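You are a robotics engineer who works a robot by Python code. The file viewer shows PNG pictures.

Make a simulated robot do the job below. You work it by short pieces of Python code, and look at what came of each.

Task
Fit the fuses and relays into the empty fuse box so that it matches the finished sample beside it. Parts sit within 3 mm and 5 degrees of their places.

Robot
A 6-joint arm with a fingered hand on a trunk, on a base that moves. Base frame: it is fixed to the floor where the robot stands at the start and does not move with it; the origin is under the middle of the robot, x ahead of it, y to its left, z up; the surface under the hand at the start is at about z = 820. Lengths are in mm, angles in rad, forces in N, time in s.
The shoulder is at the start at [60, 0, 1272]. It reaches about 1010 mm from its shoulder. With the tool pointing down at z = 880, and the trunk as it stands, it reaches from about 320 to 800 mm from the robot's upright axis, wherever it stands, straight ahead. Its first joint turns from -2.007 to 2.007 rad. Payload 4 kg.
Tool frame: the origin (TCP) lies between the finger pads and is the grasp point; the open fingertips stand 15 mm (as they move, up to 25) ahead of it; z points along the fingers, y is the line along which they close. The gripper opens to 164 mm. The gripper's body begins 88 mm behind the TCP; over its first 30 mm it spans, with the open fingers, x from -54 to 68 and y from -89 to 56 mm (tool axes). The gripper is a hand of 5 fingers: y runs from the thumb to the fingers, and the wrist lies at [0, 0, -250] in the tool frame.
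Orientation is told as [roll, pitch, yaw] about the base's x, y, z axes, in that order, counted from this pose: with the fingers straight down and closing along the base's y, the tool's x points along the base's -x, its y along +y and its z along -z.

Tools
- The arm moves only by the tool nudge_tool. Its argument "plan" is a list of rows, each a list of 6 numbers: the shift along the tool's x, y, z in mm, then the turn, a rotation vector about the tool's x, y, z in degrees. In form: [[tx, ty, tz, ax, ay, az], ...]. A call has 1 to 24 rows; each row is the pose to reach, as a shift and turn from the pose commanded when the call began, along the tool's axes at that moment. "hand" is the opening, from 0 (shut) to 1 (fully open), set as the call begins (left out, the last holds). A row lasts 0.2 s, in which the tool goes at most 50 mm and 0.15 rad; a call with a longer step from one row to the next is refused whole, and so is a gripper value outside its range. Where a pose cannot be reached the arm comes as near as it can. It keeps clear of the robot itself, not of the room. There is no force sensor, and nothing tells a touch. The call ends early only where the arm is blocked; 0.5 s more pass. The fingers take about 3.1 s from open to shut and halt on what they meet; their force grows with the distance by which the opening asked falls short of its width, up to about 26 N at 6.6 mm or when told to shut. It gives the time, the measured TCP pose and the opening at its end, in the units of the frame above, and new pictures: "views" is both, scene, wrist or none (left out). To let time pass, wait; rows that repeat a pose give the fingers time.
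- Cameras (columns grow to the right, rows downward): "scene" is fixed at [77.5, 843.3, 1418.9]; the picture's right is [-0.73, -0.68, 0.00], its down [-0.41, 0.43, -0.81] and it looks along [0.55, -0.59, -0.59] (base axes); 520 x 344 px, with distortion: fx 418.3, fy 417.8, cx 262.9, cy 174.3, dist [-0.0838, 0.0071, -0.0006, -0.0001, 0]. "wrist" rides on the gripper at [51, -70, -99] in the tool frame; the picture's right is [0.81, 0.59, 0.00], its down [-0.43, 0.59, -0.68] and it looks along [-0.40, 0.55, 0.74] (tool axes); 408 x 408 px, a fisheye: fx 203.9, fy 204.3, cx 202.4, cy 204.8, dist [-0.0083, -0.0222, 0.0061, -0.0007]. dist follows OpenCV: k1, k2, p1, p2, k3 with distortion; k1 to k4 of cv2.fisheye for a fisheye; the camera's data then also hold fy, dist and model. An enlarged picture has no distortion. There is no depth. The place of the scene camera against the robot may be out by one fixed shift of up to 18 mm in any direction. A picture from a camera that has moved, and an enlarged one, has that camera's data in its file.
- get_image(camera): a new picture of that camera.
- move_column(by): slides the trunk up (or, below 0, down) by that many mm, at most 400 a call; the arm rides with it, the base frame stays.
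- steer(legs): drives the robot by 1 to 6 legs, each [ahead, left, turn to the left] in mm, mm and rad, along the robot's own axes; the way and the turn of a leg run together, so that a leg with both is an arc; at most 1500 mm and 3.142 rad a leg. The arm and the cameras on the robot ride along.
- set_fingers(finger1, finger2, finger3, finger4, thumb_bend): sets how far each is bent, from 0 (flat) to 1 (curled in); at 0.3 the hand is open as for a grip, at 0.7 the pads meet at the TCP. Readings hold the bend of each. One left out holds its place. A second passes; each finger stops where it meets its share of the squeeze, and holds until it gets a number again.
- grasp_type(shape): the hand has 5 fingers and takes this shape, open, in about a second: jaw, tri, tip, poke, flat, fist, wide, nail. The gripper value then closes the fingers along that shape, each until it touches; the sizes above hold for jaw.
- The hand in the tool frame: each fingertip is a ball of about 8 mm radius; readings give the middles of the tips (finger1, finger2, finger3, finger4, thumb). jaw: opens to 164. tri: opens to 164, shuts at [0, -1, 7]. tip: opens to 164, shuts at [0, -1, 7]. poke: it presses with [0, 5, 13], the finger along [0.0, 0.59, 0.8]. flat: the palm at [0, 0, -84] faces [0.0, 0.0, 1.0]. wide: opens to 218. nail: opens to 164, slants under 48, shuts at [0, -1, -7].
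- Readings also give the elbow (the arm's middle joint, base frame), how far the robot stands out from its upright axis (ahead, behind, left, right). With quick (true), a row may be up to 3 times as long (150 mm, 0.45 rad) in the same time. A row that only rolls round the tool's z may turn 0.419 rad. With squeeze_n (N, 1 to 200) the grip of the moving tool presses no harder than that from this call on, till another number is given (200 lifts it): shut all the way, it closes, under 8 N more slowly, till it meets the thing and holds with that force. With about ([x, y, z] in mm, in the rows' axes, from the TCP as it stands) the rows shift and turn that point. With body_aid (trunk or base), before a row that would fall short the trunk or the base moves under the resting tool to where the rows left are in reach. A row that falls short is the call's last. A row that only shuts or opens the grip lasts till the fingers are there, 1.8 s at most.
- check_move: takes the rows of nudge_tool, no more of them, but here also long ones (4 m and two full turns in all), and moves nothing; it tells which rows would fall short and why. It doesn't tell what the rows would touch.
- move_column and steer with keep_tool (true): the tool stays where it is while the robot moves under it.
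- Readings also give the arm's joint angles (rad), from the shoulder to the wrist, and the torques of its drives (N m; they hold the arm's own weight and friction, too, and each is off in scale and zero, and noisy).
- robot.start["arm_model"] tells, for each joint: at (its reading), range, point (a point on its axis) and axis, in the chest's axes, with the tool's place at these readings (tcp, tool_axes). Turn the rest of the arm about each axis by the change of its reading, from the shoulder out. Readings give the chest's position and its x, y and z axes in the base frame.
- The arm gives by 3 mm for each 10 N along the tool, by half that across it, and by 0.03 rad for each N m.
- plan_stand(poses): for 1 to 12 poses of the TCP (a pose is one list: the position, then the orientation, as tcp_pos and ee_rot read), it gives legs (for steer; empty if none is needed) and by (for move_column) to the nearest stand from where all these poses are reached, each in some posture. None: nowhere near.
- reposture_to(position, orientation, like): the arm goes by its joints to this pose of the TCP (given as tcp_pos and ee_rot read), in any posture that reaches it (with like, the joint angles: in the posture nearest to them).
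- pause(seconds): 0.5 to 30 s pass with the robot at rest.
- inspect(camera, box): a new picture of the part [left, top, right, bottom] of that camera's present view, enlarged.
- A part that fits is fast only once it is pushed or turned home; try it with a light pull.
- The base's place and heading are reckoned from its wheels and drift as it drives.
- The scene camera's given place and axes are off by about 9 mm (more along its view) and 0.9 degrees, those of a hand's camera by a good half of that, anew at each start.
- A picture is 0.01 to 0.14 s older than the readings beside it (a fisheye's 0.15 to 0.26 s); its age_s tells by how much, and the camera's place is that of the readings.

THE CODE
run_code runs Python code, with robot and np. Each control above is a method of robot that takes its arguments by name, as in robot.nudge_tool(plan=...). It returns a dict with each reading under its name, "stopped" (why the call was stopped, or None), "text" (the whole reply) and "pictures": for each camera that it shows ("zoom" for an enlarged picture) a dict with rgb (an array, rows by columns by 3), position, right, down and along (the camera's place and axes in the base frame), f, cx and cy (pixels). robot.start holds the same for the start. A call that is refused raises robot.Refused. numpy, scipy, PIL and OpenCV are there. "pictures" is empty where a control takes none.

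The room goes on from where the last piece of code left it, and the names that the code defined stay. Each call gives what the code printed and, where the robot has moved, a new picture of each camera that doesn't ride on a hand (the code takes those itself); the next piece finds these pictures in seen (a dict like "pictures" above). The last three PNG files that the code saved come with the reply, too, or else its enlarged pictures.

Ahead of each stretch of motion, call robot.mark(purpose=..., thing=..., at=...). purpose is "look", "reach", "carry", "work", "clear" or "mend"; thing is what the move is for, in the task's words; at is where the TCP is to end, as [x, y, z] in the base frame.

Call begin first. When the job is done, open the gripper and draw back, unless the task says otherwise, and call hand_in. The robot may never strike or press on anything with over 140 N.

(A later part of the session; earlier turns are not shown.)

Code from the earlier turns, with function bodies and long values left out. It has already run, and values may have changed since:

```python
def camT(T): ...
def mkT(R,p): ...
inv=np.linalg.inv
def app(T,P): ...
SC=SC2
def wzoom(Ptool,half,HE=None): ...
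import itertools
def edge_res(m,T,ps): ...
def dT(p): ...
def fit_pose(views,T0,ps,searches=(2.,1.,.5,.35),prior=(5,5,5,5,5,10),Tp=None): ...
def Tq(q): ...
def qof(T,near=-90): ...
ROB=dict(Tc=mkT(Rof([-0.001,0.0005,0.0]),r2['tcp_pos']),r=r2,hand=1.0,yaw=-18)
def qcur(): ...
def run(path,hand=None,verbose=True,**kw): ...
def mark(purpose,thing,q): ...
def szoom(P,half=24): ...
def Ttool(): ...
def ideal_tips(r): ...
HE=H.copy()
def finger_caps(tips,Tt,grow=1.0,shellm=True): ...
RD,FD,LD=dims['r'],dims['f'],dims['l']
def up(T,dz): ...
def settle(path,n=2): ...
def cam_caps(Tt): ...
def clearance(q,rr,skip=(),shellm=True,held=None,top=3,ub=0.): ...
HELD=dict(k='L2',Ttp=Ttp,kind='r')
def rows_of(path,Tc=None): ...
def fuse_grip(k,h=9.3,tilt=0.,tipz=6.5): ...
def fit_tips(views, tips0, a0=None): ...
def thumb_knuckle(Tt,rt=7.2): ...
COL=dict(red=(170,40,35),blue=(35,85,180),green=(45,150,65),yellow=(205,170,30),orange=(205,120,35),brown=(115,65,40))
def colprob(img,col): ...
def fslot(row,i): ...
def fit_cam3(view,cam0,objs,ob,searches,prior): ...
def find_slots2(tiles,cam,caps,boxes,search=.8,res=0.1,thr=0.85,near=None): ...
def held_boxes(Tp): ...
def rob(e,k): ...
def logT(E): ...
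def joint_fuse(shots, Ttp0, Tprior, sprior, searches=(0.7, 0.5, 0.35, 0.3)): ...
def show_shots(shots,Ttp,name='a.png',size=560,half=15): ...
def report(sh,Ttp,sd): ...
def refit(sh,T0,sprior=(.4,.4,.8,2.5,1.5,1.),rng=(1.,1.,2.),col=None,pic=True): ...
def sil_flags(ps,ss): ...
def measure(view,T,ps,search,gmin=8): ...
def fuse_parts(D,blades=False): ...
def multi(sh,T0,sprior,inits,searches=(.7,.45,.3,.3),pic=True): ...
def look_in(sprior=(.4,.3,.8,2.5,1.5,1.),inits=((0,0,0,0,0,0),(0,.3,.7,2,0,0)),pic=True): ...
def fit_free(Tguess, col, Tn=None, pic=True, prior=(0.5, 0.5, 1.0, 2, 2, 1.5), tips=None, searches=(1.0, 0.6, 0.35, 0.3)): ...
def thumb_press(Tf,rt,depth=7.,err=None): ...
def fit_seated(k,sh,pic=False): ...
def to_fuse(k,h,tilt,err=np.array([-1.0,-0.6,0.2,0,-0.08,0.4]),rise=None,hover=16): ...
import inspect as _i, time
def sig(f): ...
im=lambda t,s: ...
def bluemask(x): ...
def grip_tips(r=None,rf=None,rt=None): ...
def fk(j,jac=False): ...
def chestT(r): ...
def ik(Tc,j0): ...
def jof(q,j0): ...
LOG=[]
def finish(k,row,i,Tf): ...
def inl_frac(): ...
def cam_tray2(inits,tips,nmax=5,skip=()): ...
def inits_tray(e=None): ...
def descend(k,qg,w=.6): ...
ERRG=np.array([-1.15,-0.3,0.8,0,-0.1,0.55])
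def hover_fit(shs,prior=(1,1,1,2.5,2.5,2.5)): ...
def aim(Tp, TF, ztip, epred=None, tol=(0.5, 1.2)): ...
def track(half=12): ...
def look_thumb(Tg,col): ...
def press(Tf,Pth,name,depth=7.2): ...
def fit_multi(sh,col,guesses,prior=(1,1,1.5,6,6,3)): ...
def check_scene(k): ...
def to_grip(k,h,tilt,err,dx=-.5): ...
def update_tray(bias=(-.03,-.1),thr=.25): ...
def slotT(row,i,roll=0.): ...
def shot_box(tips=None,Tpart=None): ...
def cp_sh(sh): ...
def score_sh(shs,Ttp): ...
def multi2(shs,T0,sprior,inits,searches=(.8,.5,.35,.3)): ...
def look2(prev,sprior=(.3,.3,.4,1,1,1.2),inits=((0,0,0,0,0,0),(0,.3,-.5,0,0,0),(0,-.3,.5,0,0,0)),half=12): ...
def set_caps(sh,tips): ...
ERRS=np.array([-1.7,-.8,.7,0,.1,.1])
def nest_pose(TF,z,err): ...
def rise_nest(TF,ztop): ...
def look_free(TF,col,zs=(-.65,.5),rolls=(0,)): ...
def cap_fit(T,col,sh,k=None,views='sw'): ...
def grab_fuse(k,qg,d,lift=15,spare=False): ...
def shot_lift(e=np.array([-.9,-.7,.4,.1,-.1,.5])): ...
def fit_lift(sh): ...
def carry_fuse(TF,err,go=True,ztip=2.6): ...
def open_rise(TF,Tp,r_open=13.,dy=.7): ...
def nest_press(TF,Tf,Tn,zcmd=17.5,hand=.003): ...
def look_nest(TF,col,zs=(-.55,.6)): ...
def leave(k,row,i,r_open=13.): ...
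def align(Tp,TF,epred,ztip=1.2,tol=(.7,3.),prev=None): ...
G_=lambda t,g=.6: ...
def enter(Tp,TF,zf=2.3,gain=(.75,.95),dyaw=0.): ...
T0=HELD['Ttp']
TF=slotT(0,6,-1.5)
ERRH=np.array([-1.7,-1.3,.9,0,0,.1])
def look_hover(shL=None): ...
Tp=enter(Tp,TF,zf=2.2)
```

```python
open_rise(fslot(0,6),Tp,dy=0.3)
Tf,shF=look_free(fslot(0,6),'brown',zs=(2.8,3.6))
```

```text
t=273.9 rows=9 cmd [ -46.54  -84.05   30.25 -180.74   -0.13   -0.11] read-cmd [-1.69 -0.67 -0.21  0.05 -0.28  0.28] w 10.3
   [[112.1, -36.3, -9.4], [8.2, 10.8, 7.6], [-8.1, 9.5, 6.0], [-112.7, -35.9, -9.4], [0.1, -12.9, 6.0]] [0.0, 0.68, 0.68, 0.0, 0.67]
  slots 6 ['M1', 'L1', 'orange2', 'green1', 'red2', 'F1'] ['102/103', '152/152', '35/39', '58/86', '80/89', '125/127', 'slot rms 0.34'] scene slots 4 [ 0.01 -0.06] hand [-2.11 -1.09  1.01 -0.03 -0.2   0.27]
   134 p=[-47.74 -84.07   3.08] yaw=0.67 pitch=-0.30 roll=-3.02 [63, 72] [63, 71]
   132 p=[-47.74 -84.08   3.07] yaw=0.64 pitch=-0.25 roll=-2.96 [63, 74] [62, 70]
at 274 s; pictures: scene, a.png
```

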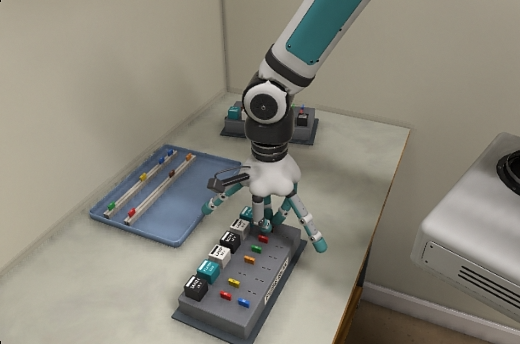

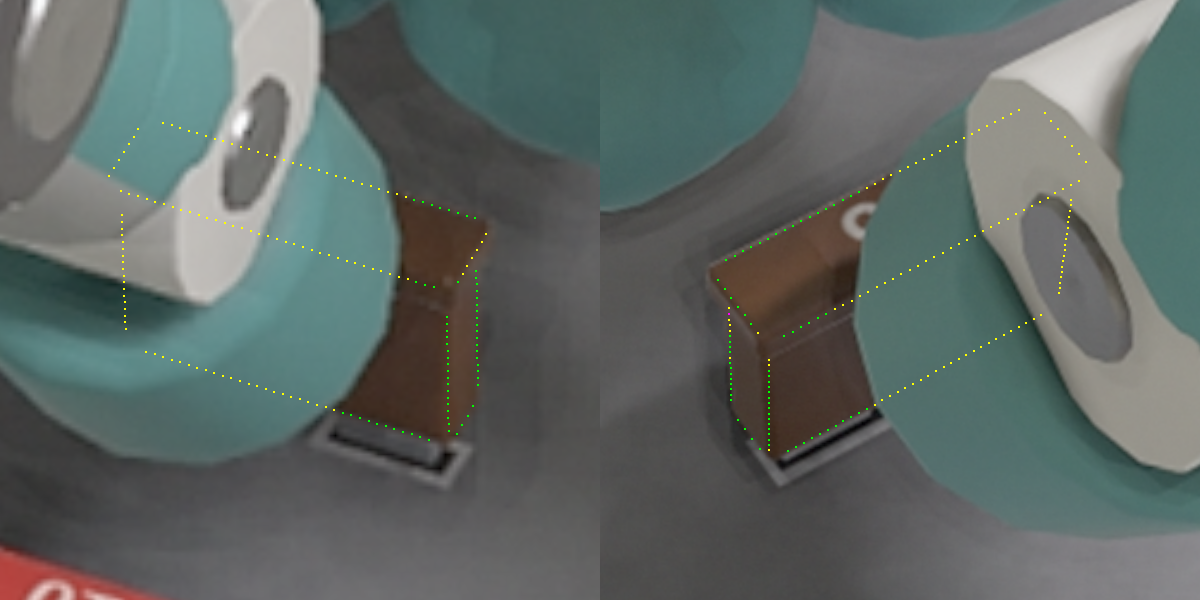

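```python
nest_press(fslot(0,6),Tf,shF['Tn'])
Tf,shF=look_nest(fslot(0,6),'brown')
```

```text
t=276.4 rows=8 cmd [ -45.94  -83.67   17.5  -180.74   -0.13   -0.11] read-cmd [-0.98 -1.89  5.94 -0.   -0.23 -0.12] w 0.4
   [0.6  0.37] [[104.2, -33.6, -3.3], [6.0, 5.0, 9.9], [-6.3, 5.0, 9.6], [-104.1, -33.8, -2.7], [-1.1, -4.0, 5.5]] [0.14, 0.67, 0.67, 0.14, 0.7] [2.04, -14.09, -0.68, -3.47, 0.38, -0.09, -0.19]
  slots 6 ['M1', 'L1', 'orange2', 'green1', 'red2', 'F1'] ['101/103', '151/154', '36/40', '64/87', '84/89', '106/125', 'slot rms 0.64'] scene slots 4 [0.02 0.01] hand [-1.09 -1.63  6.92 -0.   -0.2   0.03]
  hand z 24.42
   87 p=[-47.75 -83.74  -0.62] yaw=-0.31 pitch=0.50 roll=-6.70 [57, 32] [56, 31]
   86 p=[-47.73 -83.76  -0.64] yaw=-0.16 pitch=0.44 roll=-6.77 [56, 32] [55, 31]
at 276 s; pictures: scene, a.png
```

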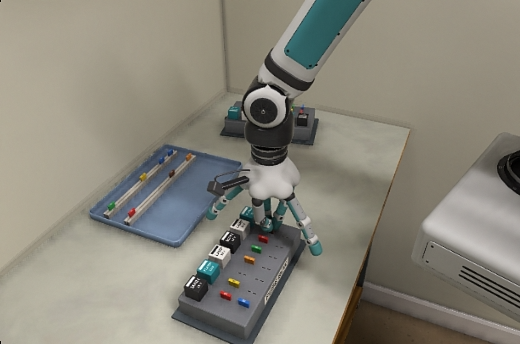

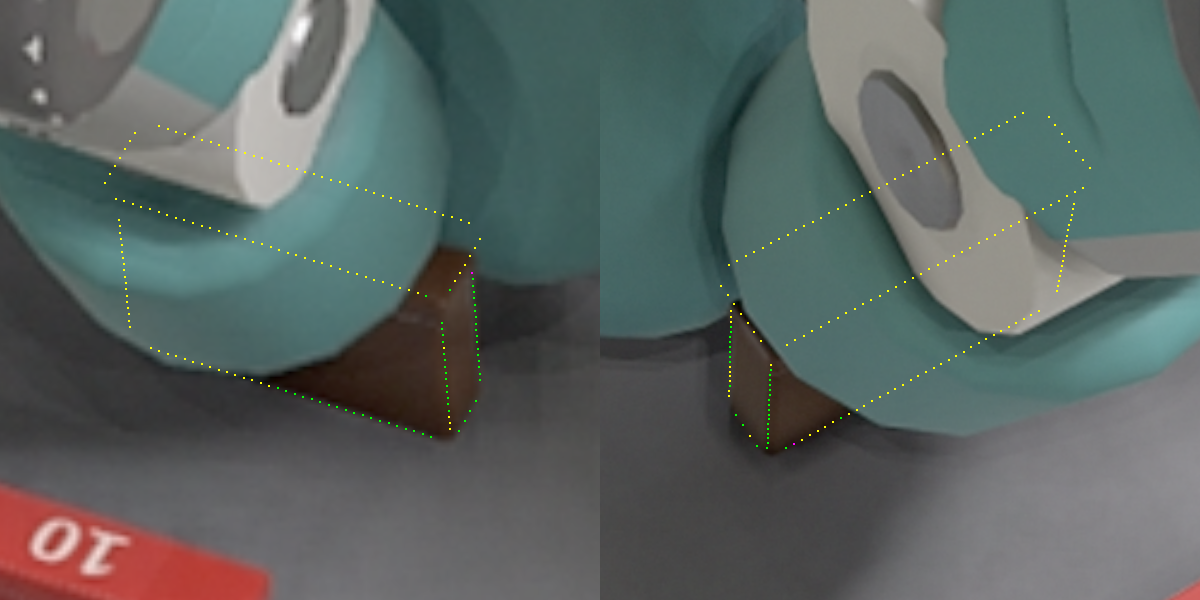

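```python
def min_tilt(k):
    for t in(0,1,2,3,4,5,6):
        q=fuse_grip(k,9.6,t,7.2)-ERRG+[1.5,0,0,0,0,0]
        tx=robot.check_move(plan=rows_of([q+[-40,0,50,0,0,0],q+[0,0,17,0,0,0],q]))['text'].split('\n')[0]
        if tx.startswith('every'): return t
if leave('brown2',0,6):
    ROB['err']=ERRS.copy(); update_tray(); print({k:min_tilt(k) for k in('blue1','blue2','yellow1','green2')})
```

```text
t=278.0 rows=6 cmd [ -45.94  -83.67   52.   -180.74   -0.13   -0.11] read-cmd [-0.29 -1.06  0.04 -0.06 -0.28  0.22] w 9.6
  slots 6 ['M1', 'L1', 'orange2', 'green1', 'red2', 'F1'] ['100/103', '132/132', '27/31', '54/84', '81/88', '131/133', 'slot rms 0.29'] scene slots 4 [0.03 0.01] hand [-1.43 -1.56  1.12 -0.02 -0.14  0.24]
   brown top [-47.94 -83.84  11.76] p=[-47.82 -83.99  -0.51] yaw=0.42 pitch=-0.56 roll=-0.73 [126, 80] [125, 76] [0.04 0.05 0.05]
   red2 top [-48.08 -55.9   11.73] p=[-48.04 -56.    -0.54] yaw=0.31 pitch=-0.21 roll=-0.44 [135] [135] [0.13 0.26 0.28]
  SEATED
  tray shift [-0.12  0.14 -0.05] 7 max res 0.19
{'blue1': 4, 'blue2': 3, 'yellow1': 2, 'green2': 4}
at 278 s; pictures: scene, a.png
```

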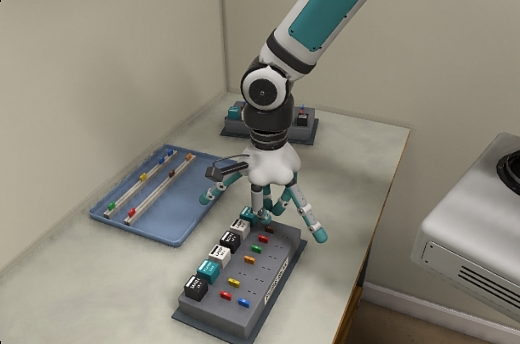

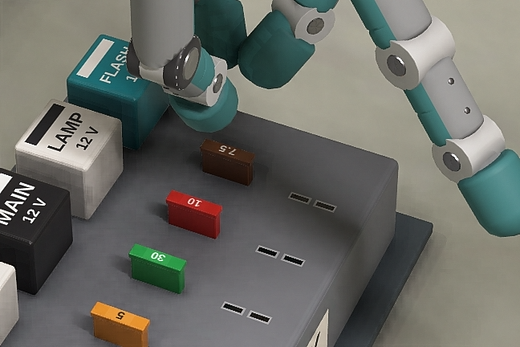

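```python
qg,d=to_grip('blue2',9.6,3.5,np.array([-.7,-.6,.1,0,-.1,.6]),dx=-.6)
for ub in(.15,.28): print(clearance(qg,8,ub=ub,skip=('blue2','rail2')))
```

```text
blue2 in place [-0.25  0.05 -0.  ] [91] [83]
19 [(11.0, 'blue2'), (11.5, 'F1')] [(1.3, 'rail2'), (2.9, 'blue2'), (11.5, 'table')] every row is in reach
t=282.6 rows=19 cmd [ 310.28 -225.19  -13.88  -88.15    0.21   -4.1 ] read-cmd [-2.21 -0.83  1.66  0.11 -0.08  0.03] w 16.7
   [[111.9, -35.9, -10.4], [11.0, 13.4, 5.6], [-10.5, 13.8, 7.1], [-113.5, -37.6, -10.9], [0.1, -15.4, 7.8]] [-0.239, 1.401, 0.0, 0.466, 0.01, 1.203, -0.112]
   ['brown1', 'yellow1', 'blue2', 'orange1', 'blue1'] ['73/73', '89/89', '59/61', '47/52', '24/36', '106/106', '110/110'] 0.96 1 true-cmd [ 0.72 -1.15 -0.    0.09 -0.12  0.2 ]
   blue2 in place [-0.27 -0.06 -0.  ] [68] [60]
  off the planned grip [ 1.42 -0.55 -0.1   0.09 -0.02 -0.4 ]
[(11.3, 'rail1'), (11.8, 'blue1'), (12.0, 'table')]
[(3.5, 'rimC'), (9.1, 'rail1'), (11.8, 'blue1')]
at 283 s; pictures: scene, a.png
```

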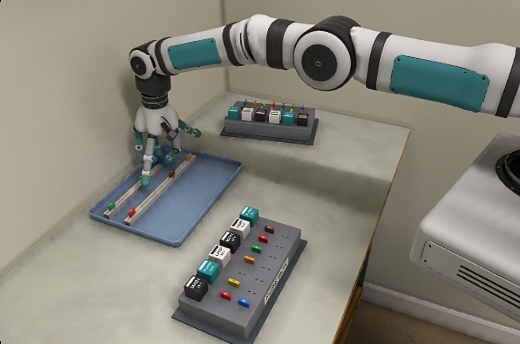

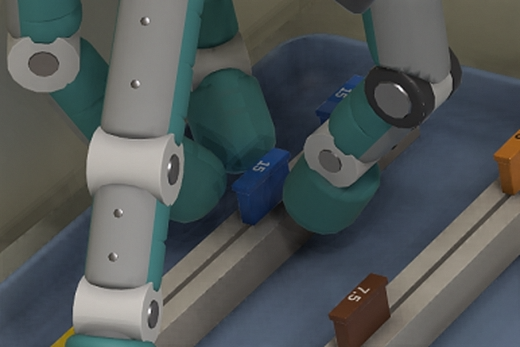

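```python
d[0]=.9
grab_fuse('blue2',qg,d)
shL=shot_lift(); Tp=fit_lift(shL); shL=HELD['sh']
```

```text
t=284.1 rows=3 cmd [ 309.56 -225.19  -13.88  -88.15    0.21   -4.1 ] read-cmd [-0.44 -1.17  0.16  0.11 -0.08  0.14] w 4.1
   [[5.0, 6.9, 6.3], [-6.2, 6.8, 6.0]] [0.1, -5.5, 5.1] [0.16, 0.7, 0.7, 0.16, 0.69]
t=285.9 rows=7 cmd [ 309.56 -225.19    1.12  -88.15    0.21   -4.1 ] read-cmd [-0.38 -0.98  0.56  0.11 -0.08  0.14] w 3.9
   [[5.0, 6.9, 6.3], [-6.2, 6.8, 6.0]] [-0.5, -7.2, 5.7] [0.27, 0.7, 0.7, 0.24, 0.69]
  tray shift [-0.04  0.08 -0.04] 5 max res 0.20
  roll from tips 1.8
  coarse [-0.  -0.7 -2.   0.  -0.   0. ] [ 2.8 -2.3 -0.3]
   60.9 p=[ -0.7   -1.07 -12.44] yaw=-179.89 pitch=-1.35 roll=1.76 ['63/64 49/54']
   56.6 p=[ -0.41  -0.93 -13.25] yaw=177.46 pitch=-1.66 roll=1.30 ['63/63 40/48']
   56.1 p=[ -0.4   -0.9  -13.28] yaw=177.54 pitch=-1.70 roll=1.34 ['64/64 39/47']
   55.4 p=[ -0.41  -0.89 -13.27] yaw=177.70 pitch=-1.67 roll=1.36 ['63/63 40/48']
  in hand p=[ -0.7   -1.07 -12.44] yaw=-179.89 pitch=-1.35 roll=1.76 [0.18 0.37 0.47 0.29 0.3  0.46] 63/64 49/54
  part p=[ 308.67 -224.93  -10.97] yaw=92.14 pitch=-1.44 roll=-1.97 tips [[308.72, -220.01, -17.34], [309.07, -229.5, -17.58]] true-cmd [-0.6  -0.44  0.39  0.09  0.01  0.37]
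at 286 s; pictures: scene, a.png
```

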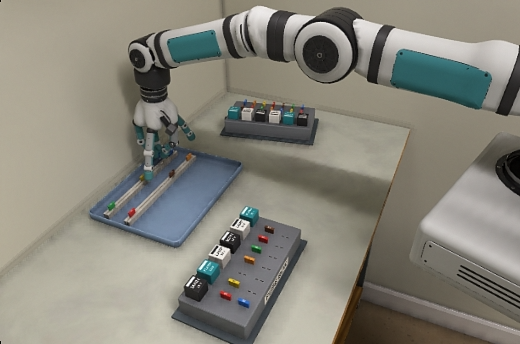

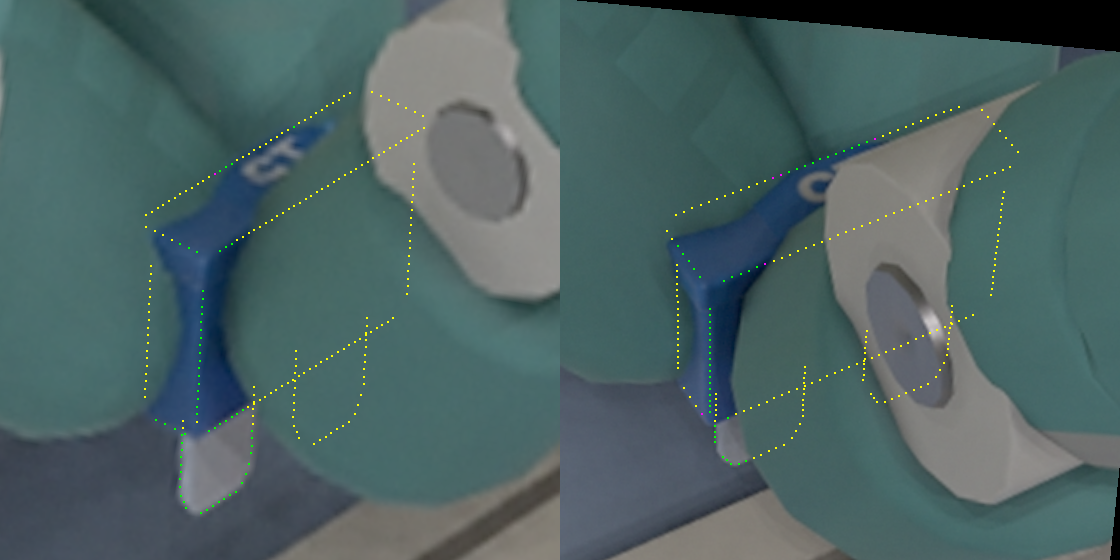

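```python
HELD['Ttp'][:3,3]=[.3,-1.5,12.8]
TF=slotT(0,2,-2.); ERRH=np.array([-1.9,-1.2,.9,0,0,.1])
carry_fuse(TF,ERRH)
Tp=look_hover()
```

```text
19 [ -46.1   28.9   21.1 -180.2   -3.8    1.3] [(3.2, 'orange2')] entered [(-1.2, 'box'), (-0.4, 'orange2'), (0.1, 'yellow2')] [(0.6, 'box'), (3.1, 'orange2'), (4.2, 'yellow2')] every row is in reach
t=290.5 rows=19 cmd [ -46.1    28.86   21.07 -180.16   -3.76    1.25] read-cmd [-1.75 -0.59  1.25  0.26 -0.15  0.06] w 3.7
[0.27, 0.7, 0.7, 0.25, 0.69] [[89.4, -28.6, 4.7], [5.6, 5.4, 5.5], [-6.2, 6.8, 6.0], [-91.0, -29.6, 5.4], [-0.3, -7.3, 5.8]] [-0.785, 0.522, 0.0, 2.021, -0.082, 0.651, 2.11]
  slots 3 ['M2', 'F2', 'red1', 'blue3', 'yellow2', 'L2'] ['41/122', '96/154', '53/88', '63/89', '80/85', '119/121', 'slot rms 0.19'] scene slots 4 [0.08 0.  ] hand [-2.18 -1.76  1.22  0.18 -0.07  0.06]
   4.1 p=[ -0.52  -2.47 -12.58] yaw=-179.50 pitch=-0.00 roll=4.08 ['19/25 25/28']
   -0.1 p=[ -0.38  -1.4  -11.91] yaw=178.80 pitch=-0.43 roll=-0.93 ['22/30 27/33']
   -0.3 p=[ -0.39  -1.41 -11.89] yaw=178.91 pitch=-0.44 roll=-1.04 ['22/33 27/33']
   -3.3 p=[ -0.75  -1.31 -13.52] yaw=-178.51 pitch=1.48 roll=1.19 ['16/20 17/19']
  in hand p=[ -0.52  -2.47 -12.58] yaw=-179.50 pitch=-0.00 roll=4.08 [0.05 0.12 0.13 0.47 0.51 0.71] 19/25 25/28
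  part p=[-48.06  28.76   9.68] yaw=0.50 pitch=1.38 roll=0.32 tips [[-43.47, 28.83, 3.07], [-52.97, 28.75, 3.3]] true-cmd [-2.18 -1.75  1.33  0.2  -0.01  0.1 ]
at 291 s; pictures: scene, a.png
```

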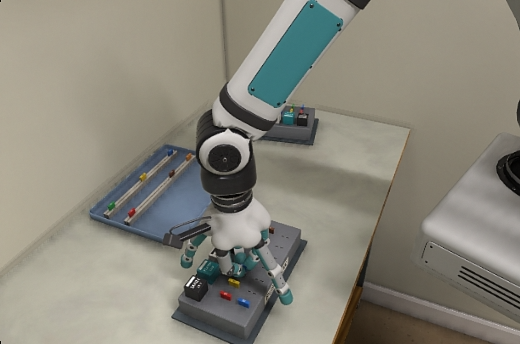

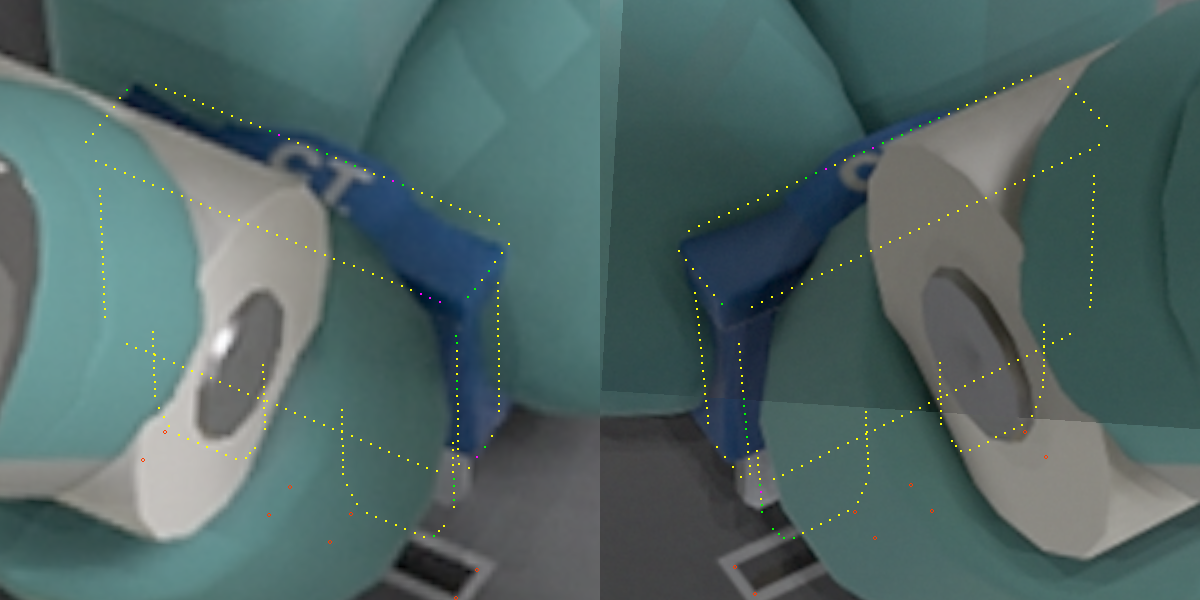

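```python
def fit_wide(sh,T0,prior=[.9,.9,1.1,3.5,1.5,1.5],top=6):
    # score many starts with one cheap round, then refine the best
    ps=fuse_parts(FD,True); Tn=sh['Tn']; caps=finger_caps(sh['tips'],Tn,.35)+thumb_knuckle(Tn,-sh['tips'][4,1]); vw=dict(sh['vw'],cam=camT(Tn@HE),caps=caps); vs=dict(sh['vs'],caps=caps+cam_caps(Tn)); res=[]
    for p in itertools.product((-.6,.4),(-1.,-.3,.4),(-.9,0,.9),(-4,0,4)):
        Tg=Tn@T0@mkT(np.eye(3),[0,0,6])@dT(np.r_[p,0,0])@mkT(np.eye(3),[0,0,-6])
        T,inf=fit_pose([vs,vw],Tg,ps,searches=(.6,.35),prior=prior,Tp=Tn@T0)
        ms=[measure(v,T,ps,.3) for v in(vs,vw)]; sc=sum(np.exp(-.5*(edge_res(m,T,ps)/1.3)**2).sum()-.25*m['tried'].sum() for m in ms); res.append((sc,logT(inv(Tn@T0)@T)))
    res.sort(key=lambda x:-x[0]); print('  ',[round(x[0],1) for x in res[:12]])
    return multi2([sh],T0,prior,[x[1] for x in res[:top]],searches=(.45,.3,.3))
T0=inv(Tq(np.r_[0,0,0,-180,0,0.]))@dT(np.array([0,0,0,1.5,0,0.])); T0[:3,3]=[.3,-1.4,12.5]
t0=time.time(); sh=shot_box(); Tp=fit_wide(sh,T0); print(time.time()-t0); show_shots([HELD['sh']],HELD['Ttp'],half=13,size=600)
```

```text
slots 3 ['M2', 'F2', 'red1', 'blue3', 'yellow2', 'L2'] ['39/122', '103/154', '55/88', '59/89', '72/85', '121/121', 'slot rms 0.17'] scene slots 4 [-0.05  0.07] hand [-2.18 -1.75  1.24  0.19 -0.07  0.06]
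   [np.float64(15.8), np.float64(15.4), np.float64(15.4), np.float64(15.0), np.float64(13.8), np.float64(13.6), np.float64(13.2), np.float64(12.5), np.float64(12.3), np.float64(11.6), np.float64(11.5), np.float64(11.4)]
   15.2 p=[ -0.73  -0.97 -12.58] yaw=178.83 pitch=-0.11 roll=-0.53 ['27/34 28/29']
   14.3 p=[ -0.73  -0.97 -12.57] yaw=178.87 pitch=-0.12 roll=-0.56 ['26/33 28/29']
   14.2 p=[ -0.73  -0.97 -12.57] yaw=178.87 pitch=-0.12 roll=-0.56 ['26/33 27/29']
   13.2 p=[ -0.73  -0.98 -12.56] yaw=178.83 pitch=-0.12 roll=-0.58 ['25/33 28/29']
  in hand p=[ -0.73  -0.97 -12.58] yaw=178.83 pitch=-0.11 roll=-0.53 [0.04 0.08 0.12 0.31 0.51 0.53] 27/34 28/29
  part p=[-47.85  27.26   9.73] yaw=-1.15 pitch=1.16 roll=-4.35 tips [[-43.25, 26.67, 3.15], [-52.74, 26.86, 3.35]] true-cmd [-2.18 -1.74  1.29  0.21 -0.04  0.1 ]
62.89596128463745
at 291 s; pictures: a.png
```

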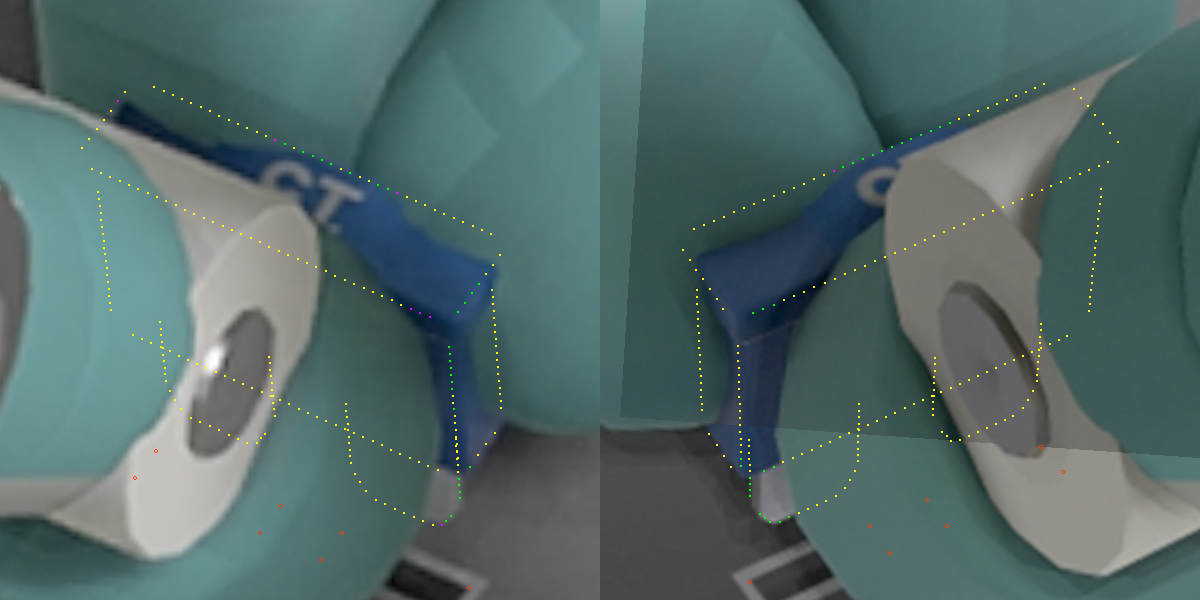

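```python
LOG[-1]=('box',qcur(),ROB['err'].copy())
Tp=align(Tp,TF,[-1.6,-1.1,1.1],prev=[HELD['sh']],tol=(.7,3.))
```

```text
[-0.57  0.63 -1.86  1.12  0.    0.  ]
t=291.6 rows=5 cmd [ -46.67   29.49   19.21 -179.04   -3.76    1.25] read-cmd [-1.5   0.05  0.91 -0.16 -0.28  0.12] w 3.4
  slots 3 ['M2', 'F2', 'red1', 'blue3', 'yellow2', 'L2'] ['76/122', '100/154', '54/88', '58/89', '73/81', '120/120', 'slot rms 0.13'] scene slots 4 [0.07 0.03] hand [-2.11 -1.27  1.15 -0.09 -0.05  0.16]
   15.4 p=[ -0.7   -0.97 -12.72] yaw=178.97 pitch=-0.22 roll=-0.46 ['25/35 22/28', '19/25 25/29']
   14.9 p=[ -0.71  -0.98 -12.72] yaw=178.78 pitch=-0.14 roll=-0.35 ['23/32 24/29', '20/25 22/28']
   -10.2 p=[ -0.64  -1.24 -12.81] yaw=177.74 pitch=-1.01 roll=-2.73 ['18/36 21/34', '14/23 24/32']
  in hand p=[ -0.7   -0.97 -12.72] yaw=178.97 pitch=-0.22 roll=-0.46 [0.03 0.06 0.09 0.24 0.38 0.41] 19/25 25/29
  part p=[-48.41  28.35   7.58] yaw=-0.19 pitch=1.18 roll=-4.28 tips [[-43.79, 27.85, 1.0], [-53.29, 27.89, 1.19]] true-cmd [-2.11 -1.26  1.14 -0.09 -0.06  0.17]
at 292 s; pictures: scene, a.png
```

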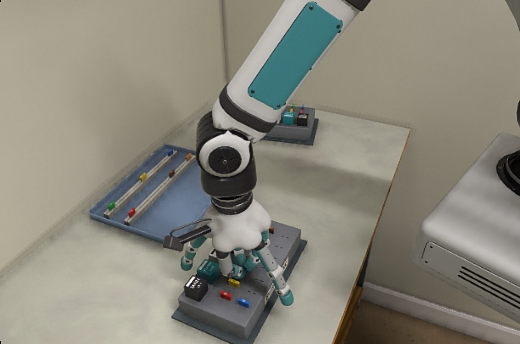

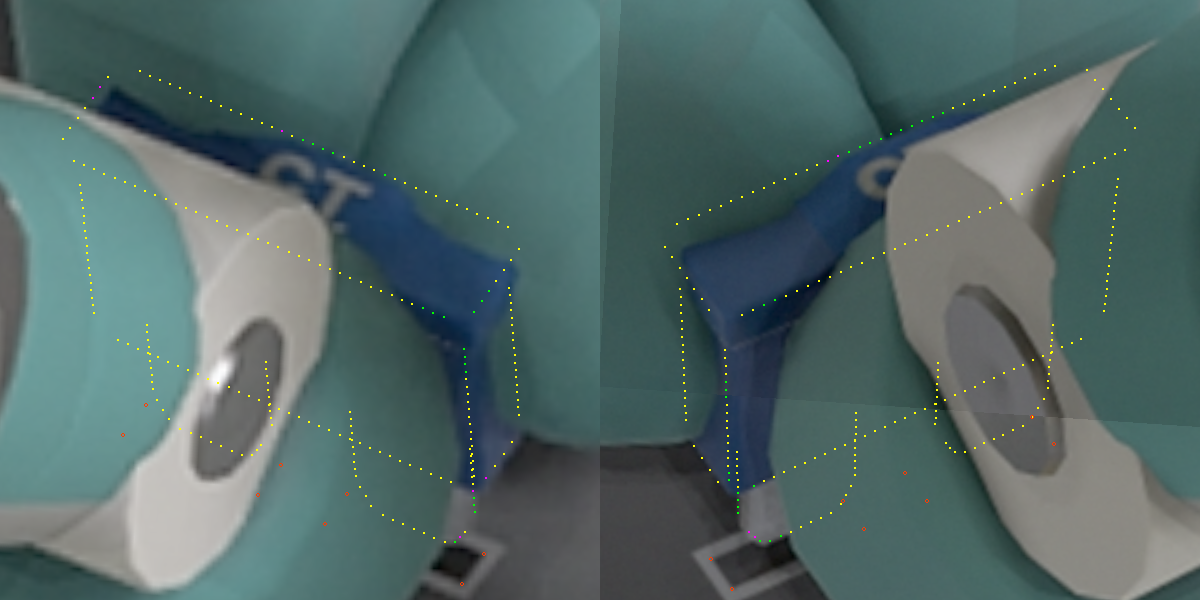

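```python
Tp=enter(Tp,TF,zf=2.4,gain=(.95,.95))
```

```text
[0.52 0.12] -8.38
t=293.5 rows=9 cmd [ -46.15   29.46   10.83 -179.04   -3.76    1.25] read-cmd [-0.9  -1.02  4.49 -0.16 -0.28  0.12] w 3.7
[[89.4, -28.6, 4.7], [5.1, 5.7, 5.2], [-6.6, 5.9, 4.4], [-91.0, -29.6, 5.4], [-0.3, -7.3, 5.8]] [2.54, -19.96, -0.55, -5.96, 0.03, -0.11, -0.19]
  slots 3 ['M2', 'F2', 'red1', 'blue3', 'L2', 'yellow2'] ['72/122', '108/144', '61/88', '58/89', '119/119', '49/61', 'slot rms 0.14'] scene slots 2 [-0.06  0.05] hand [-1.64 -1.27  4.52 -0.13 -0.04  0.22]
   3.2 p=[ -0.53  -1.01 -12.81] yaw=178.92 pitch=0.72 roll=1.52 ['16/18 15/15']
   0.8 p=[ -0.58  -0.77 -12.85] yaw=178.84 pitch=-0.02 roll=0.48 ['15/16 14/14']
  in hand p=[ -0.53  -1.01 -12.81] yaw=178.92 pitch=0.72 roll=1.52 [0.15 0.22 0.24 0.87 0.71 0.53] 16/18 15/15
  part p=[-47.61  28.39   2.54] yaw=-0.34 pitch=2.20 roll=-2.27 tips [[-43.11, 28.11, -4.13], [-52.6, 28.17, -3.76]] true-cmd [-1.64 -1.24  4.57 -0.12 -0.02  0.24]
at 294 s; pictures: scene, a.png
```

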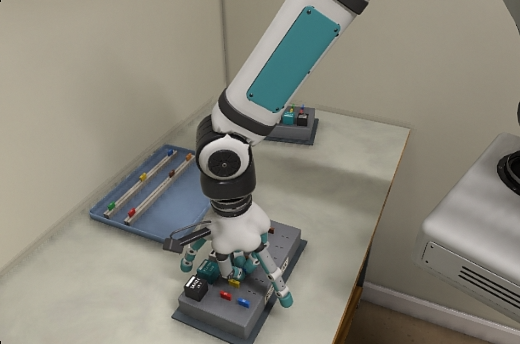

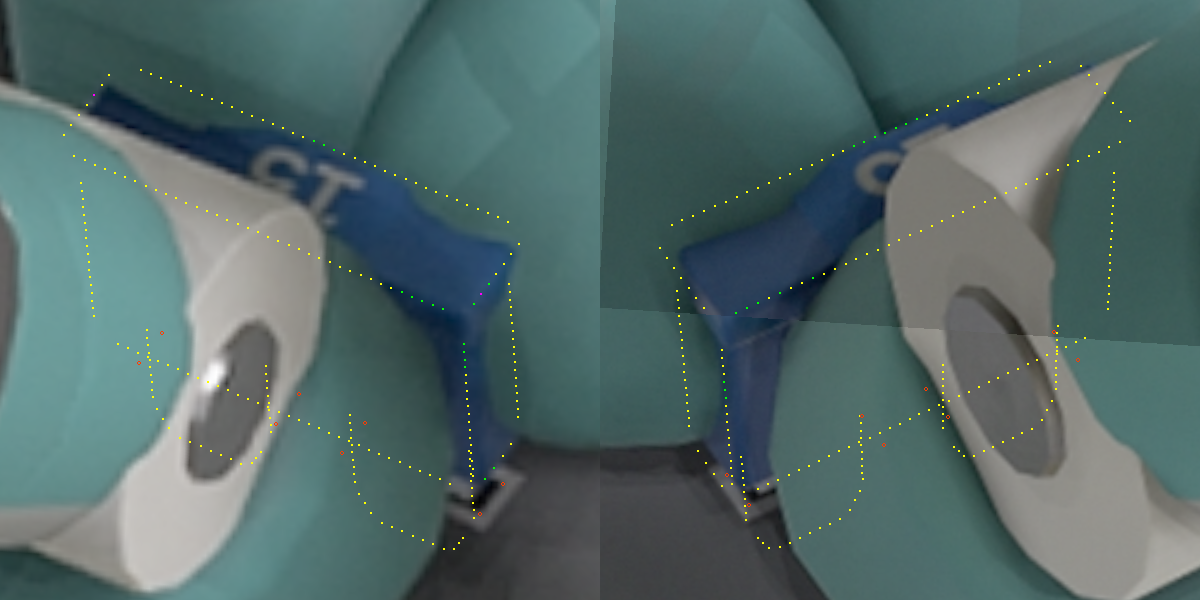

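```python
open_rise(fslot(0,2),Tp,r_open=12.6,dy=0.)
Tf,shF=look_free(fslot(0,2),'blue',zs=(2.7,3.5))
```

```text
t=295.7 rows=9 cmd [ -46.33   28.02   29.91 -179.04    0.02   -0.24] read-cmd [-1.28 -1.61 -0.19  0.07 -0.09  0.18] w 9.0
   [[112.8, -35.3, -9.7], [6.8, 10.7, 7.0], [-7.8, 10.3, 6.7], [-111.5, -36.3, -10.6], [-0.7, -12.1, 6.0]] [0.0, 0.68, 0.67, 0.0, 0.68]
  slots 3 ['M2', 'F2', 'red1', 'yellow2', 'blue3', 'L2'] ['50/103', '119/148', '60/86', '75/89', '62/88', '127/127', 'slot rms 0.14'] scene slots 4 [-0.06  0.07] hand [-1.81 -1.8   0.63 -0.05  0.01  0.29]
   74 p=[-49.    29.14   4.86] yaw=-3.69 pitch=5.74 roll=-3.36 [44, 37] [40, 34]
   74 p=[-49.    29.14   4.86] yaw=-3.65 pitch=5.74 roll=-3.31 [44, 37] [40, 34]
at 296 s; pictures: scene, a.png
```

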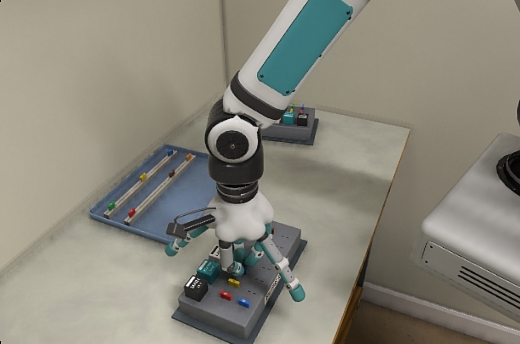

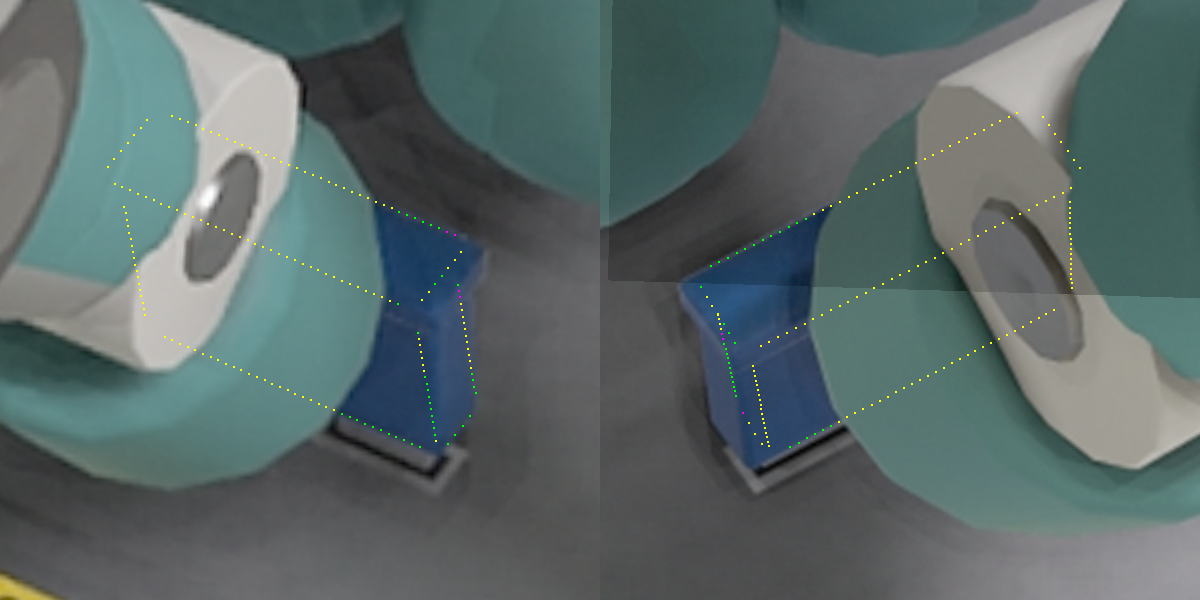

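```python
Tf=fit_multi(shF,'blue',[up(fslot(0,2),z)@dT(np.array([dx,0,0,ro,pi,0.])) for z in(2.5,3.1) for pi in(0,2.5) for ro in(0,-3) for dx in(0,.4)],prior=(.15,.15,.6,2,1.5,.5))
assert 2<Tf[2,3]<3.8
def nest_press(TF,Tf,Tn,zcmd=17.5,hand=.003):
    top=.5*(app(Tf,[0,0,12.27])[:2]+TF[:2,3]); c=(top-app(Tn,[0,-1.6,7])[:2])*.8
    mark('work',HELD['name'],np.r_[(qcur()+ROB['err'])[:2]+c,24.5])
    q0=qcur(); dz=zcmd-q0[2]; path=np.array([q0+[c[0],c[1],dz*s,0,0,0] for s in(.04,.16,.38,.65,.88,1)])
    r=run(settle(path,2),hand=hand); print('  ',np.round(c,2),r['fingertips'],r['bend'],r['joint torques'])
    ROB['err'][2]=(qof(Ttool(),ROB['yaw'])-qcur())[2]
nest_press(fslot(0,2),Tf,shF['Tn'])
Tf,shF=look_nest(fslot(0,2),'blue')
```

```text
81 p=[-47.98  28.16   3.44] yaw=0.17 pitch=1.01 roll=-2.97 [45, 47] [39, 42]
   79 p=[-47.98  28.16   3.46] yaw=0.23 pitch=0.90 roll=-2.99 [45, 44] [39, 40]
   78 p=[-47.97  28.16   3.44] yaw=0.27 pitch=0.83 roll=-2.96 [45, 44] [39, 39]
   73 p=[-48.01  28.25   3.59] yaw=0.29 pitch=0.52 roll=-3.09 [46, 40] [40, 33]
t=297.7 rows=8 cmd [ -46.1    28.48   17.5  -179.04    0.02   -0.24] read-cmd [-1.62 -0.45  5.52  0.07  0.03  0.06] w 0.2
   [0.24 0.46] [[106.3, -35.3, -4.7], [5.5, 6.6, 8.8], [-6.0, 6.9, 7.9], [-105.7, -34.7, -4.5], [-0.9, -3.0, 5.2]] [0.12, 0.68, 0.68, 0.12, 0.7] [2.76, -16.41, -0.62, -4.93, 0.03, -0.28, -0.12]
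  slots 3 ['M2', 'F2', 'red1', 'yellow2', 'blue3', 'L2'] ['54/95', '135/154', '51/87', '72/89', '44/76', '125/125', 'slot rms 0.18'] scene slots 5 [-0.06  0.07] hand [-1.52 -1.2   6.34 -0.06  0.15  0.27]
  hand z 23.84
   58 p=[-47.88  28.15  -0.27] yaw=-0.30 pitch=0.70 roll=-12.52 [39, 22] [39, 19]
   58 p=[-47.87  28.15  -0.27] yaw=-0.35 pitch=0.75 roll=-12.49 [39, 21] [39, 19]
at 298 s; pictures: scene, a.png
```

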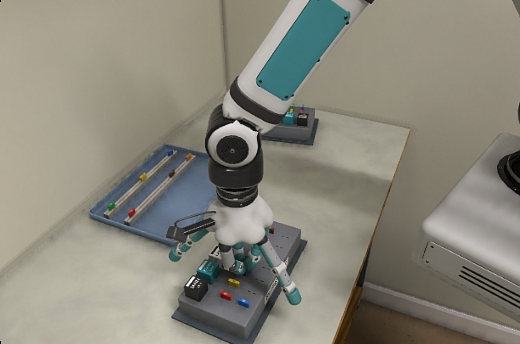

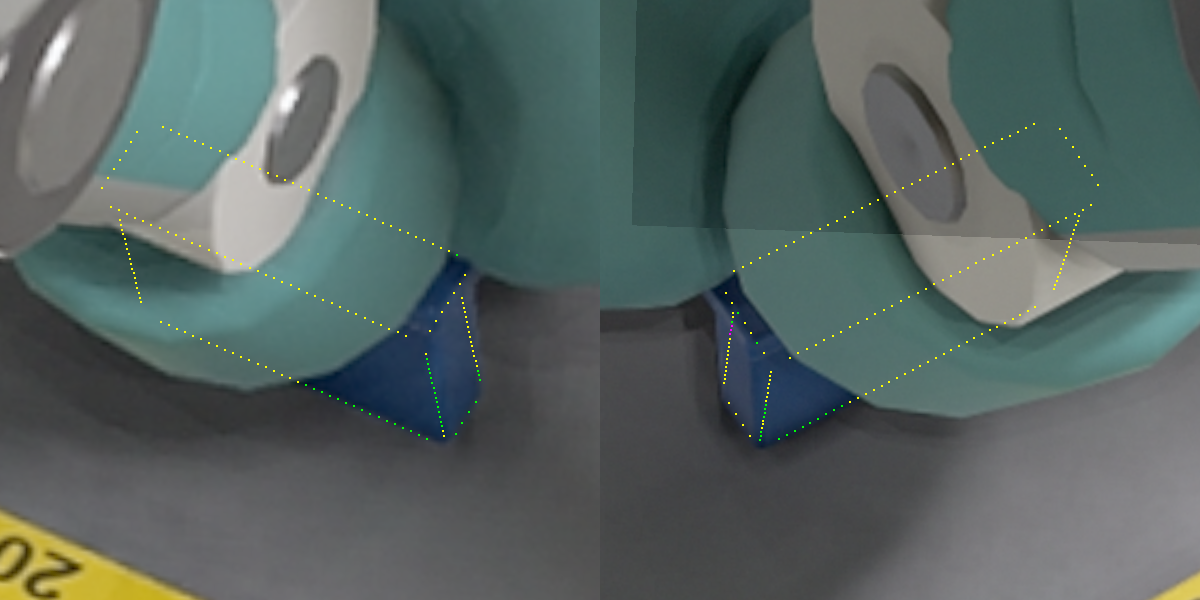

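```python
ok=leave('blue2',0,2)
def slotT(row,i,roll=0.,pitch=0.): return fslot(row,i)@dT(np.array([0,0,0,roll,pitch,0.]))
for z,ub,tl,pi in((15.3,.05,-4,0),(15.3,.05,-4,-2.5),(15.3,.1,-4,-2.5),(15.3,.1,-8,-2.5),(15.3,.1,-4,-3.5),(23.5,.14,0,0),(23.5,.14,0,-2),(17.5,.12,0,-2)):
    q=np.r_[-80.3,fslot(1,4)[1,3]-1.5,z,-181,tl,pi]; print(z,ub,tl,pi,clearance(q,8.,ub=ub,top=4))
```

```text
t=299.2 rows=6 cmd [ -46.1    28.48   52.   -179.04    0.02   -0.24] read-cmd [-1.18 -1.02  0.22  0.07 -0.09  0.18] w 10.1
  slots 5 ['M2', 'F2', 'red1', 'yellow2', 'blue3', 'L2'] ['45/103', '98/129', '56/85', '76/89', '65/86', '133/133', 'slot rms 0.25'] scene slots 5 [-0.07  0.07] hand [-1.66 -1.41  0.72 -0.08  0.02  0.23]
   blue top [-47.86  28.14  11.64] p=[-47.76  28.18  -0.63] yaw=0.63 pitch=-0.51 roll=0.18 [112, 54] [111, 45] [0.04 0.06 0.1 ]
   yellow2 top [-48.06  56.14  11.84] p=[-48.    56.11  -0.43] yaw=0.43 pitch=-0.26 roll=-0.12 [138] [137] [0.15 0.24 0.33]
   orange2 top [-48.04   0.01  11.63] p=[-48.05   0.11  -0.64] yaw=0.39 pitch=0.04 roll=0.46 [107] [107] [0.14 0.26 0.32]
  SEATED
15.3 0.05 -4 0 [(-2.0, 'box'), (1.7, 'red2'), (2.9, 'L2'), (5.6, 'M1')]
15.3 0.05 -4 -2.5 [(-2.0, 'box'), (2.1, 'red2'), (4.8, 'L2'), (7.4, 'M1')]
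15.3 0.1 -4 -2.5 [(-2.0, 'box'), (1.0, 'L2'), (2.1, 'red2'), (3.6, 'M1')]
15.3 0.1 -8 -2.5 [(-2.7, 'box'), (-0.3, 'L2'), (3.2, 'M1'), (3.2, 'red2')]
15.3 0.1 -4 -3.5 [(-2.0, 'box'), (1.6, 'L2'), (2.3, 'red2'), (4.3, 'M1')]
23.5 0.14 0 0 [(1.1, 'L2'), (3.0, 'M1'), (5.9, 'box'), (6.6, 'red2')]
23.5 0.14 0 -2 [(2.7, 'L2'), (4.4, 'M1'), (5.7, 'box'), (6.9, 'red2')]
17.5 0.12 0 -2 [(-0.3, 'box'), (1.3, 'L2'), (2.5, 'red2'), (3.2, 'M1')]
at 299 s; pictures: scene, a.png
```

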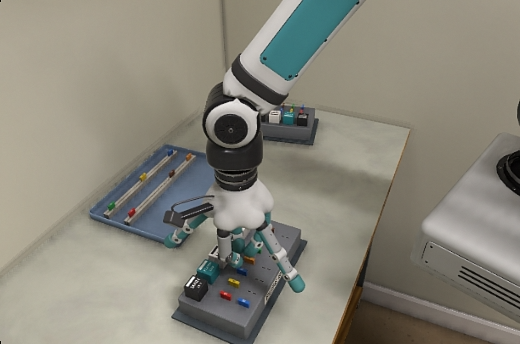

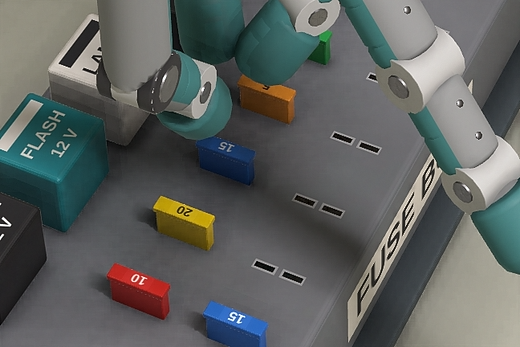

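```python
ROB['err']=ERRS.copy(); update_tray()
qg,d=to_grip('blue1',9.6,4.5,np.array([0.,-.9,0.,0,-.1,.5]),dx=-.3)
for ub in(.1,.2): print(clearance(qg,8,ub=ub,skip=('blue1','rail2')))
```

```text
tray shift [-0.08  0.12 -0.06] 6 max res 0.21
   blue1 in place [-0.27  0.19 -0.  ] [91] [82]
19 [(11.1, 'blue1'), (11.4, 'M1')] [(1.9, 'rail2'), (3.1, 'blue1'), (11.2, 'table')] every row is in reach
t=304.0 rows=19 cmd [ 310.99 -263.    -13.77  -88.15    0.25   -5.  ] read-cmd [-0.82 -0.93  0.66  0.   -0.16  0.35] w 17.6
   [[113.3, -37.2, -11.0], [9.5, 14.0, 7.9], [-10.1, 14.0, 7.2], [-110.5, -37.1, -8.6], [0.0, -16.9, 6.3]] [-0.188, 1.424, 0.0, 0.424, 0.016, 1.211, -0.161]
   ['brown1', 'orange1', 'blue1'] ['57/87', '82/88', '56/63', '122/122', '117/117'] 0.91 1 true-cmd [ 0.81 -1.02  1.98 -0.04  0.    0.32]
   blue1 in place [-0.28  0.1  -0.  ] [69] [60]
  off the planned grip [ 0.81 -0.12  1.98 -0.04  0.1  -0.18]
[(11.8, 'table'), (12.9, 'rail1'), (16.0, 'rimB')]
[(9.9, 'rail1'), (11.8, 'table'), (14.3, 'brown1')]
at 304 s; pictures: scene, a.png
```

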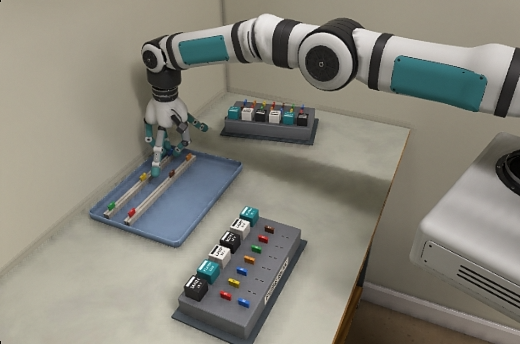

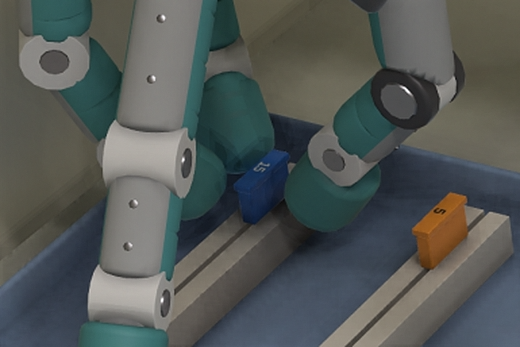

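```python
for e in(ROB['err'],np.array([.3,-.9,.3,0,-.05,.5])):
    Tn=Tq(qcur()+e); print(np.round(e,2),fit_tips([(szoom(app(Tn,[0,0,4]),22),camT(inv(Tn)@SC.T()))],ideal_tips(ROB['r'])))
print(fit_tips([(wzoom([0,0,4],40,HE),camT(HE))],ideal_tips(ROB['r'])))
Tn=cam_tray2([Tq(qcur()+np.array([.3,-.9,.3,0,-.05,.5]))],ideal_tips(ROB['r']))
```

```text
[ 0.81 -1.02  1.98 -0.04  0.    0.32] [[15.7, 9.1, 50.0, [20]], [13.6, 6.0, 55.3, [30]], [18.6, 8.3, 33.9, [44]]]
[ 0.3  -0.9   0.3   0.   -0.05  0.5 ] [[16.2, 7.2, 48.6, [20]], [15.4, 4.8, 53.9, [27]], [18.0, 6.6, 34.4, [43]]]
[[16.9, 7.8, 49.3, [45]], [17.3, 7.7, 52.3, [33]], [17.4, 7.0, 36.4, [31]]]
   ['brown1', 'orange1', 'blue1'] ['54/87', '82/88', '46/65', '123/123', '116/116'] 0.88 1 true-cmd [ 0.85 -1.04  1.85 -0.    0.09  0.36]
at 304 s; pictures: 1698_zoom.png, 1699_zoom.png, 1700_zoom.png
```

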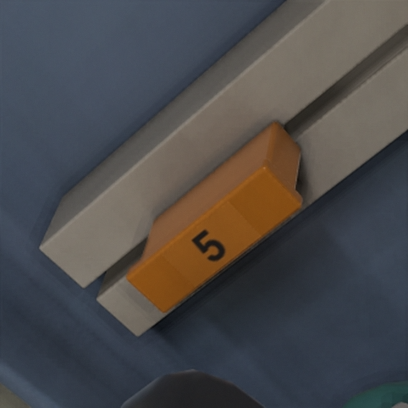

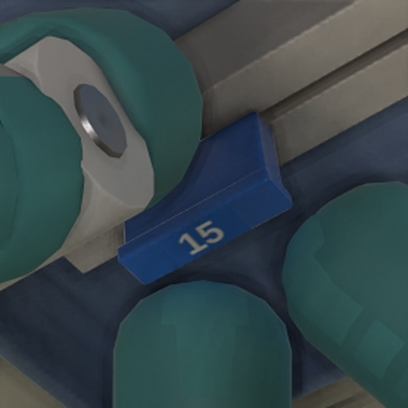

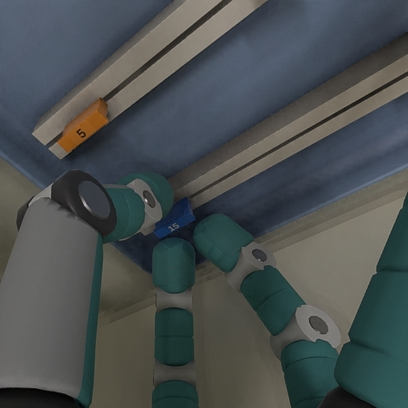

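```python
d=np.array([0,0,1.35,0,0,0.])
grab_fuse('blue1',qg,d,spare=True)
shL=shot_lift(); Tp=fit_lift(shL); shL=HELD['sh']
```

```text
t=305.1 rows=3 cmd [ 310.99 -263.    -14.85  -88.15    0.25   -5.  ] read-cmd [-1.32 -0.56  1.14  0.   -0.16  0.35] w 1.4
   [[5.8, 5.9, 5.6], [-5.0, 6.9, 7.1]] [0.4, -8.8, 5.9] [0.0, 0.7, 0.7, 0.03, 0.69]
   [[5.8, 5.9, 5.6], [-4.9, 4.2, 6.6]] [-0.1, -7.7, 5.5] [0.03, 0.7, 0.7, 0.0, 0.69]
t=307.5 rows=7 cmd [ 310.99 -263.      0.15  -88.15    0.25   -5.  ] read-cmd [-2.69 -0.53  1.14 -0.   -0.1   0.35] w 100.9
   [[5.8, 5.9, 5.6], [-4.9, 4.2, 6.6]] [-0.1, -7.7, 5.5] [0.02, 0.7, 0.7, 0.0, 0.69]
  tray shift [-0.27  0.06 -0.09] 5 max res 0.19
  roll from tips 2.7
  coarse [-0.4 -0.7 -2.3 -0.   0.   0. ] [ 0.3 -1.6  0.4]
   60.3 p=[ -0.77  -2.15 -13.21] yaw=179.24 pitch=-4.08 roll=3.17 ['63/63 43/45']
   59.8 p=[ -0.76  -2.11 -13.25] yaw=179.25 pitch=-3.91 roll=3.16 ['63/63 43/46']
   59.0 p=[ -0.76  -2.1  -13.25] yaw=179.30 pitch=-3.85 roll=3.15 ['63/63 42/45']
   40.6 p=[  0.45  -1.67 -13.24] yaw=176.83 pitch=2.13 roll=2.37 ['47/47 35/36']
  in hand p=[ -0.77  -2.15 -13.21] yaw=179.24 pitch=-4.08 roll=3.17 [0.2  0.38 0.47 0.3  0.34 0.62] 63/63 43/45
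  part p=[ 308.61 -263.35  -12.59] yaw=91.39 pitch=-4.18 roll=-1.23 tips [[308.63, -258.14, -18.73], [308.86, -267.61, -19.42]] true-cmd [-1.23 -1.1   0.59 -0.01 -0.05  0.61]
at 308 s; pictures: scene, a.png
```

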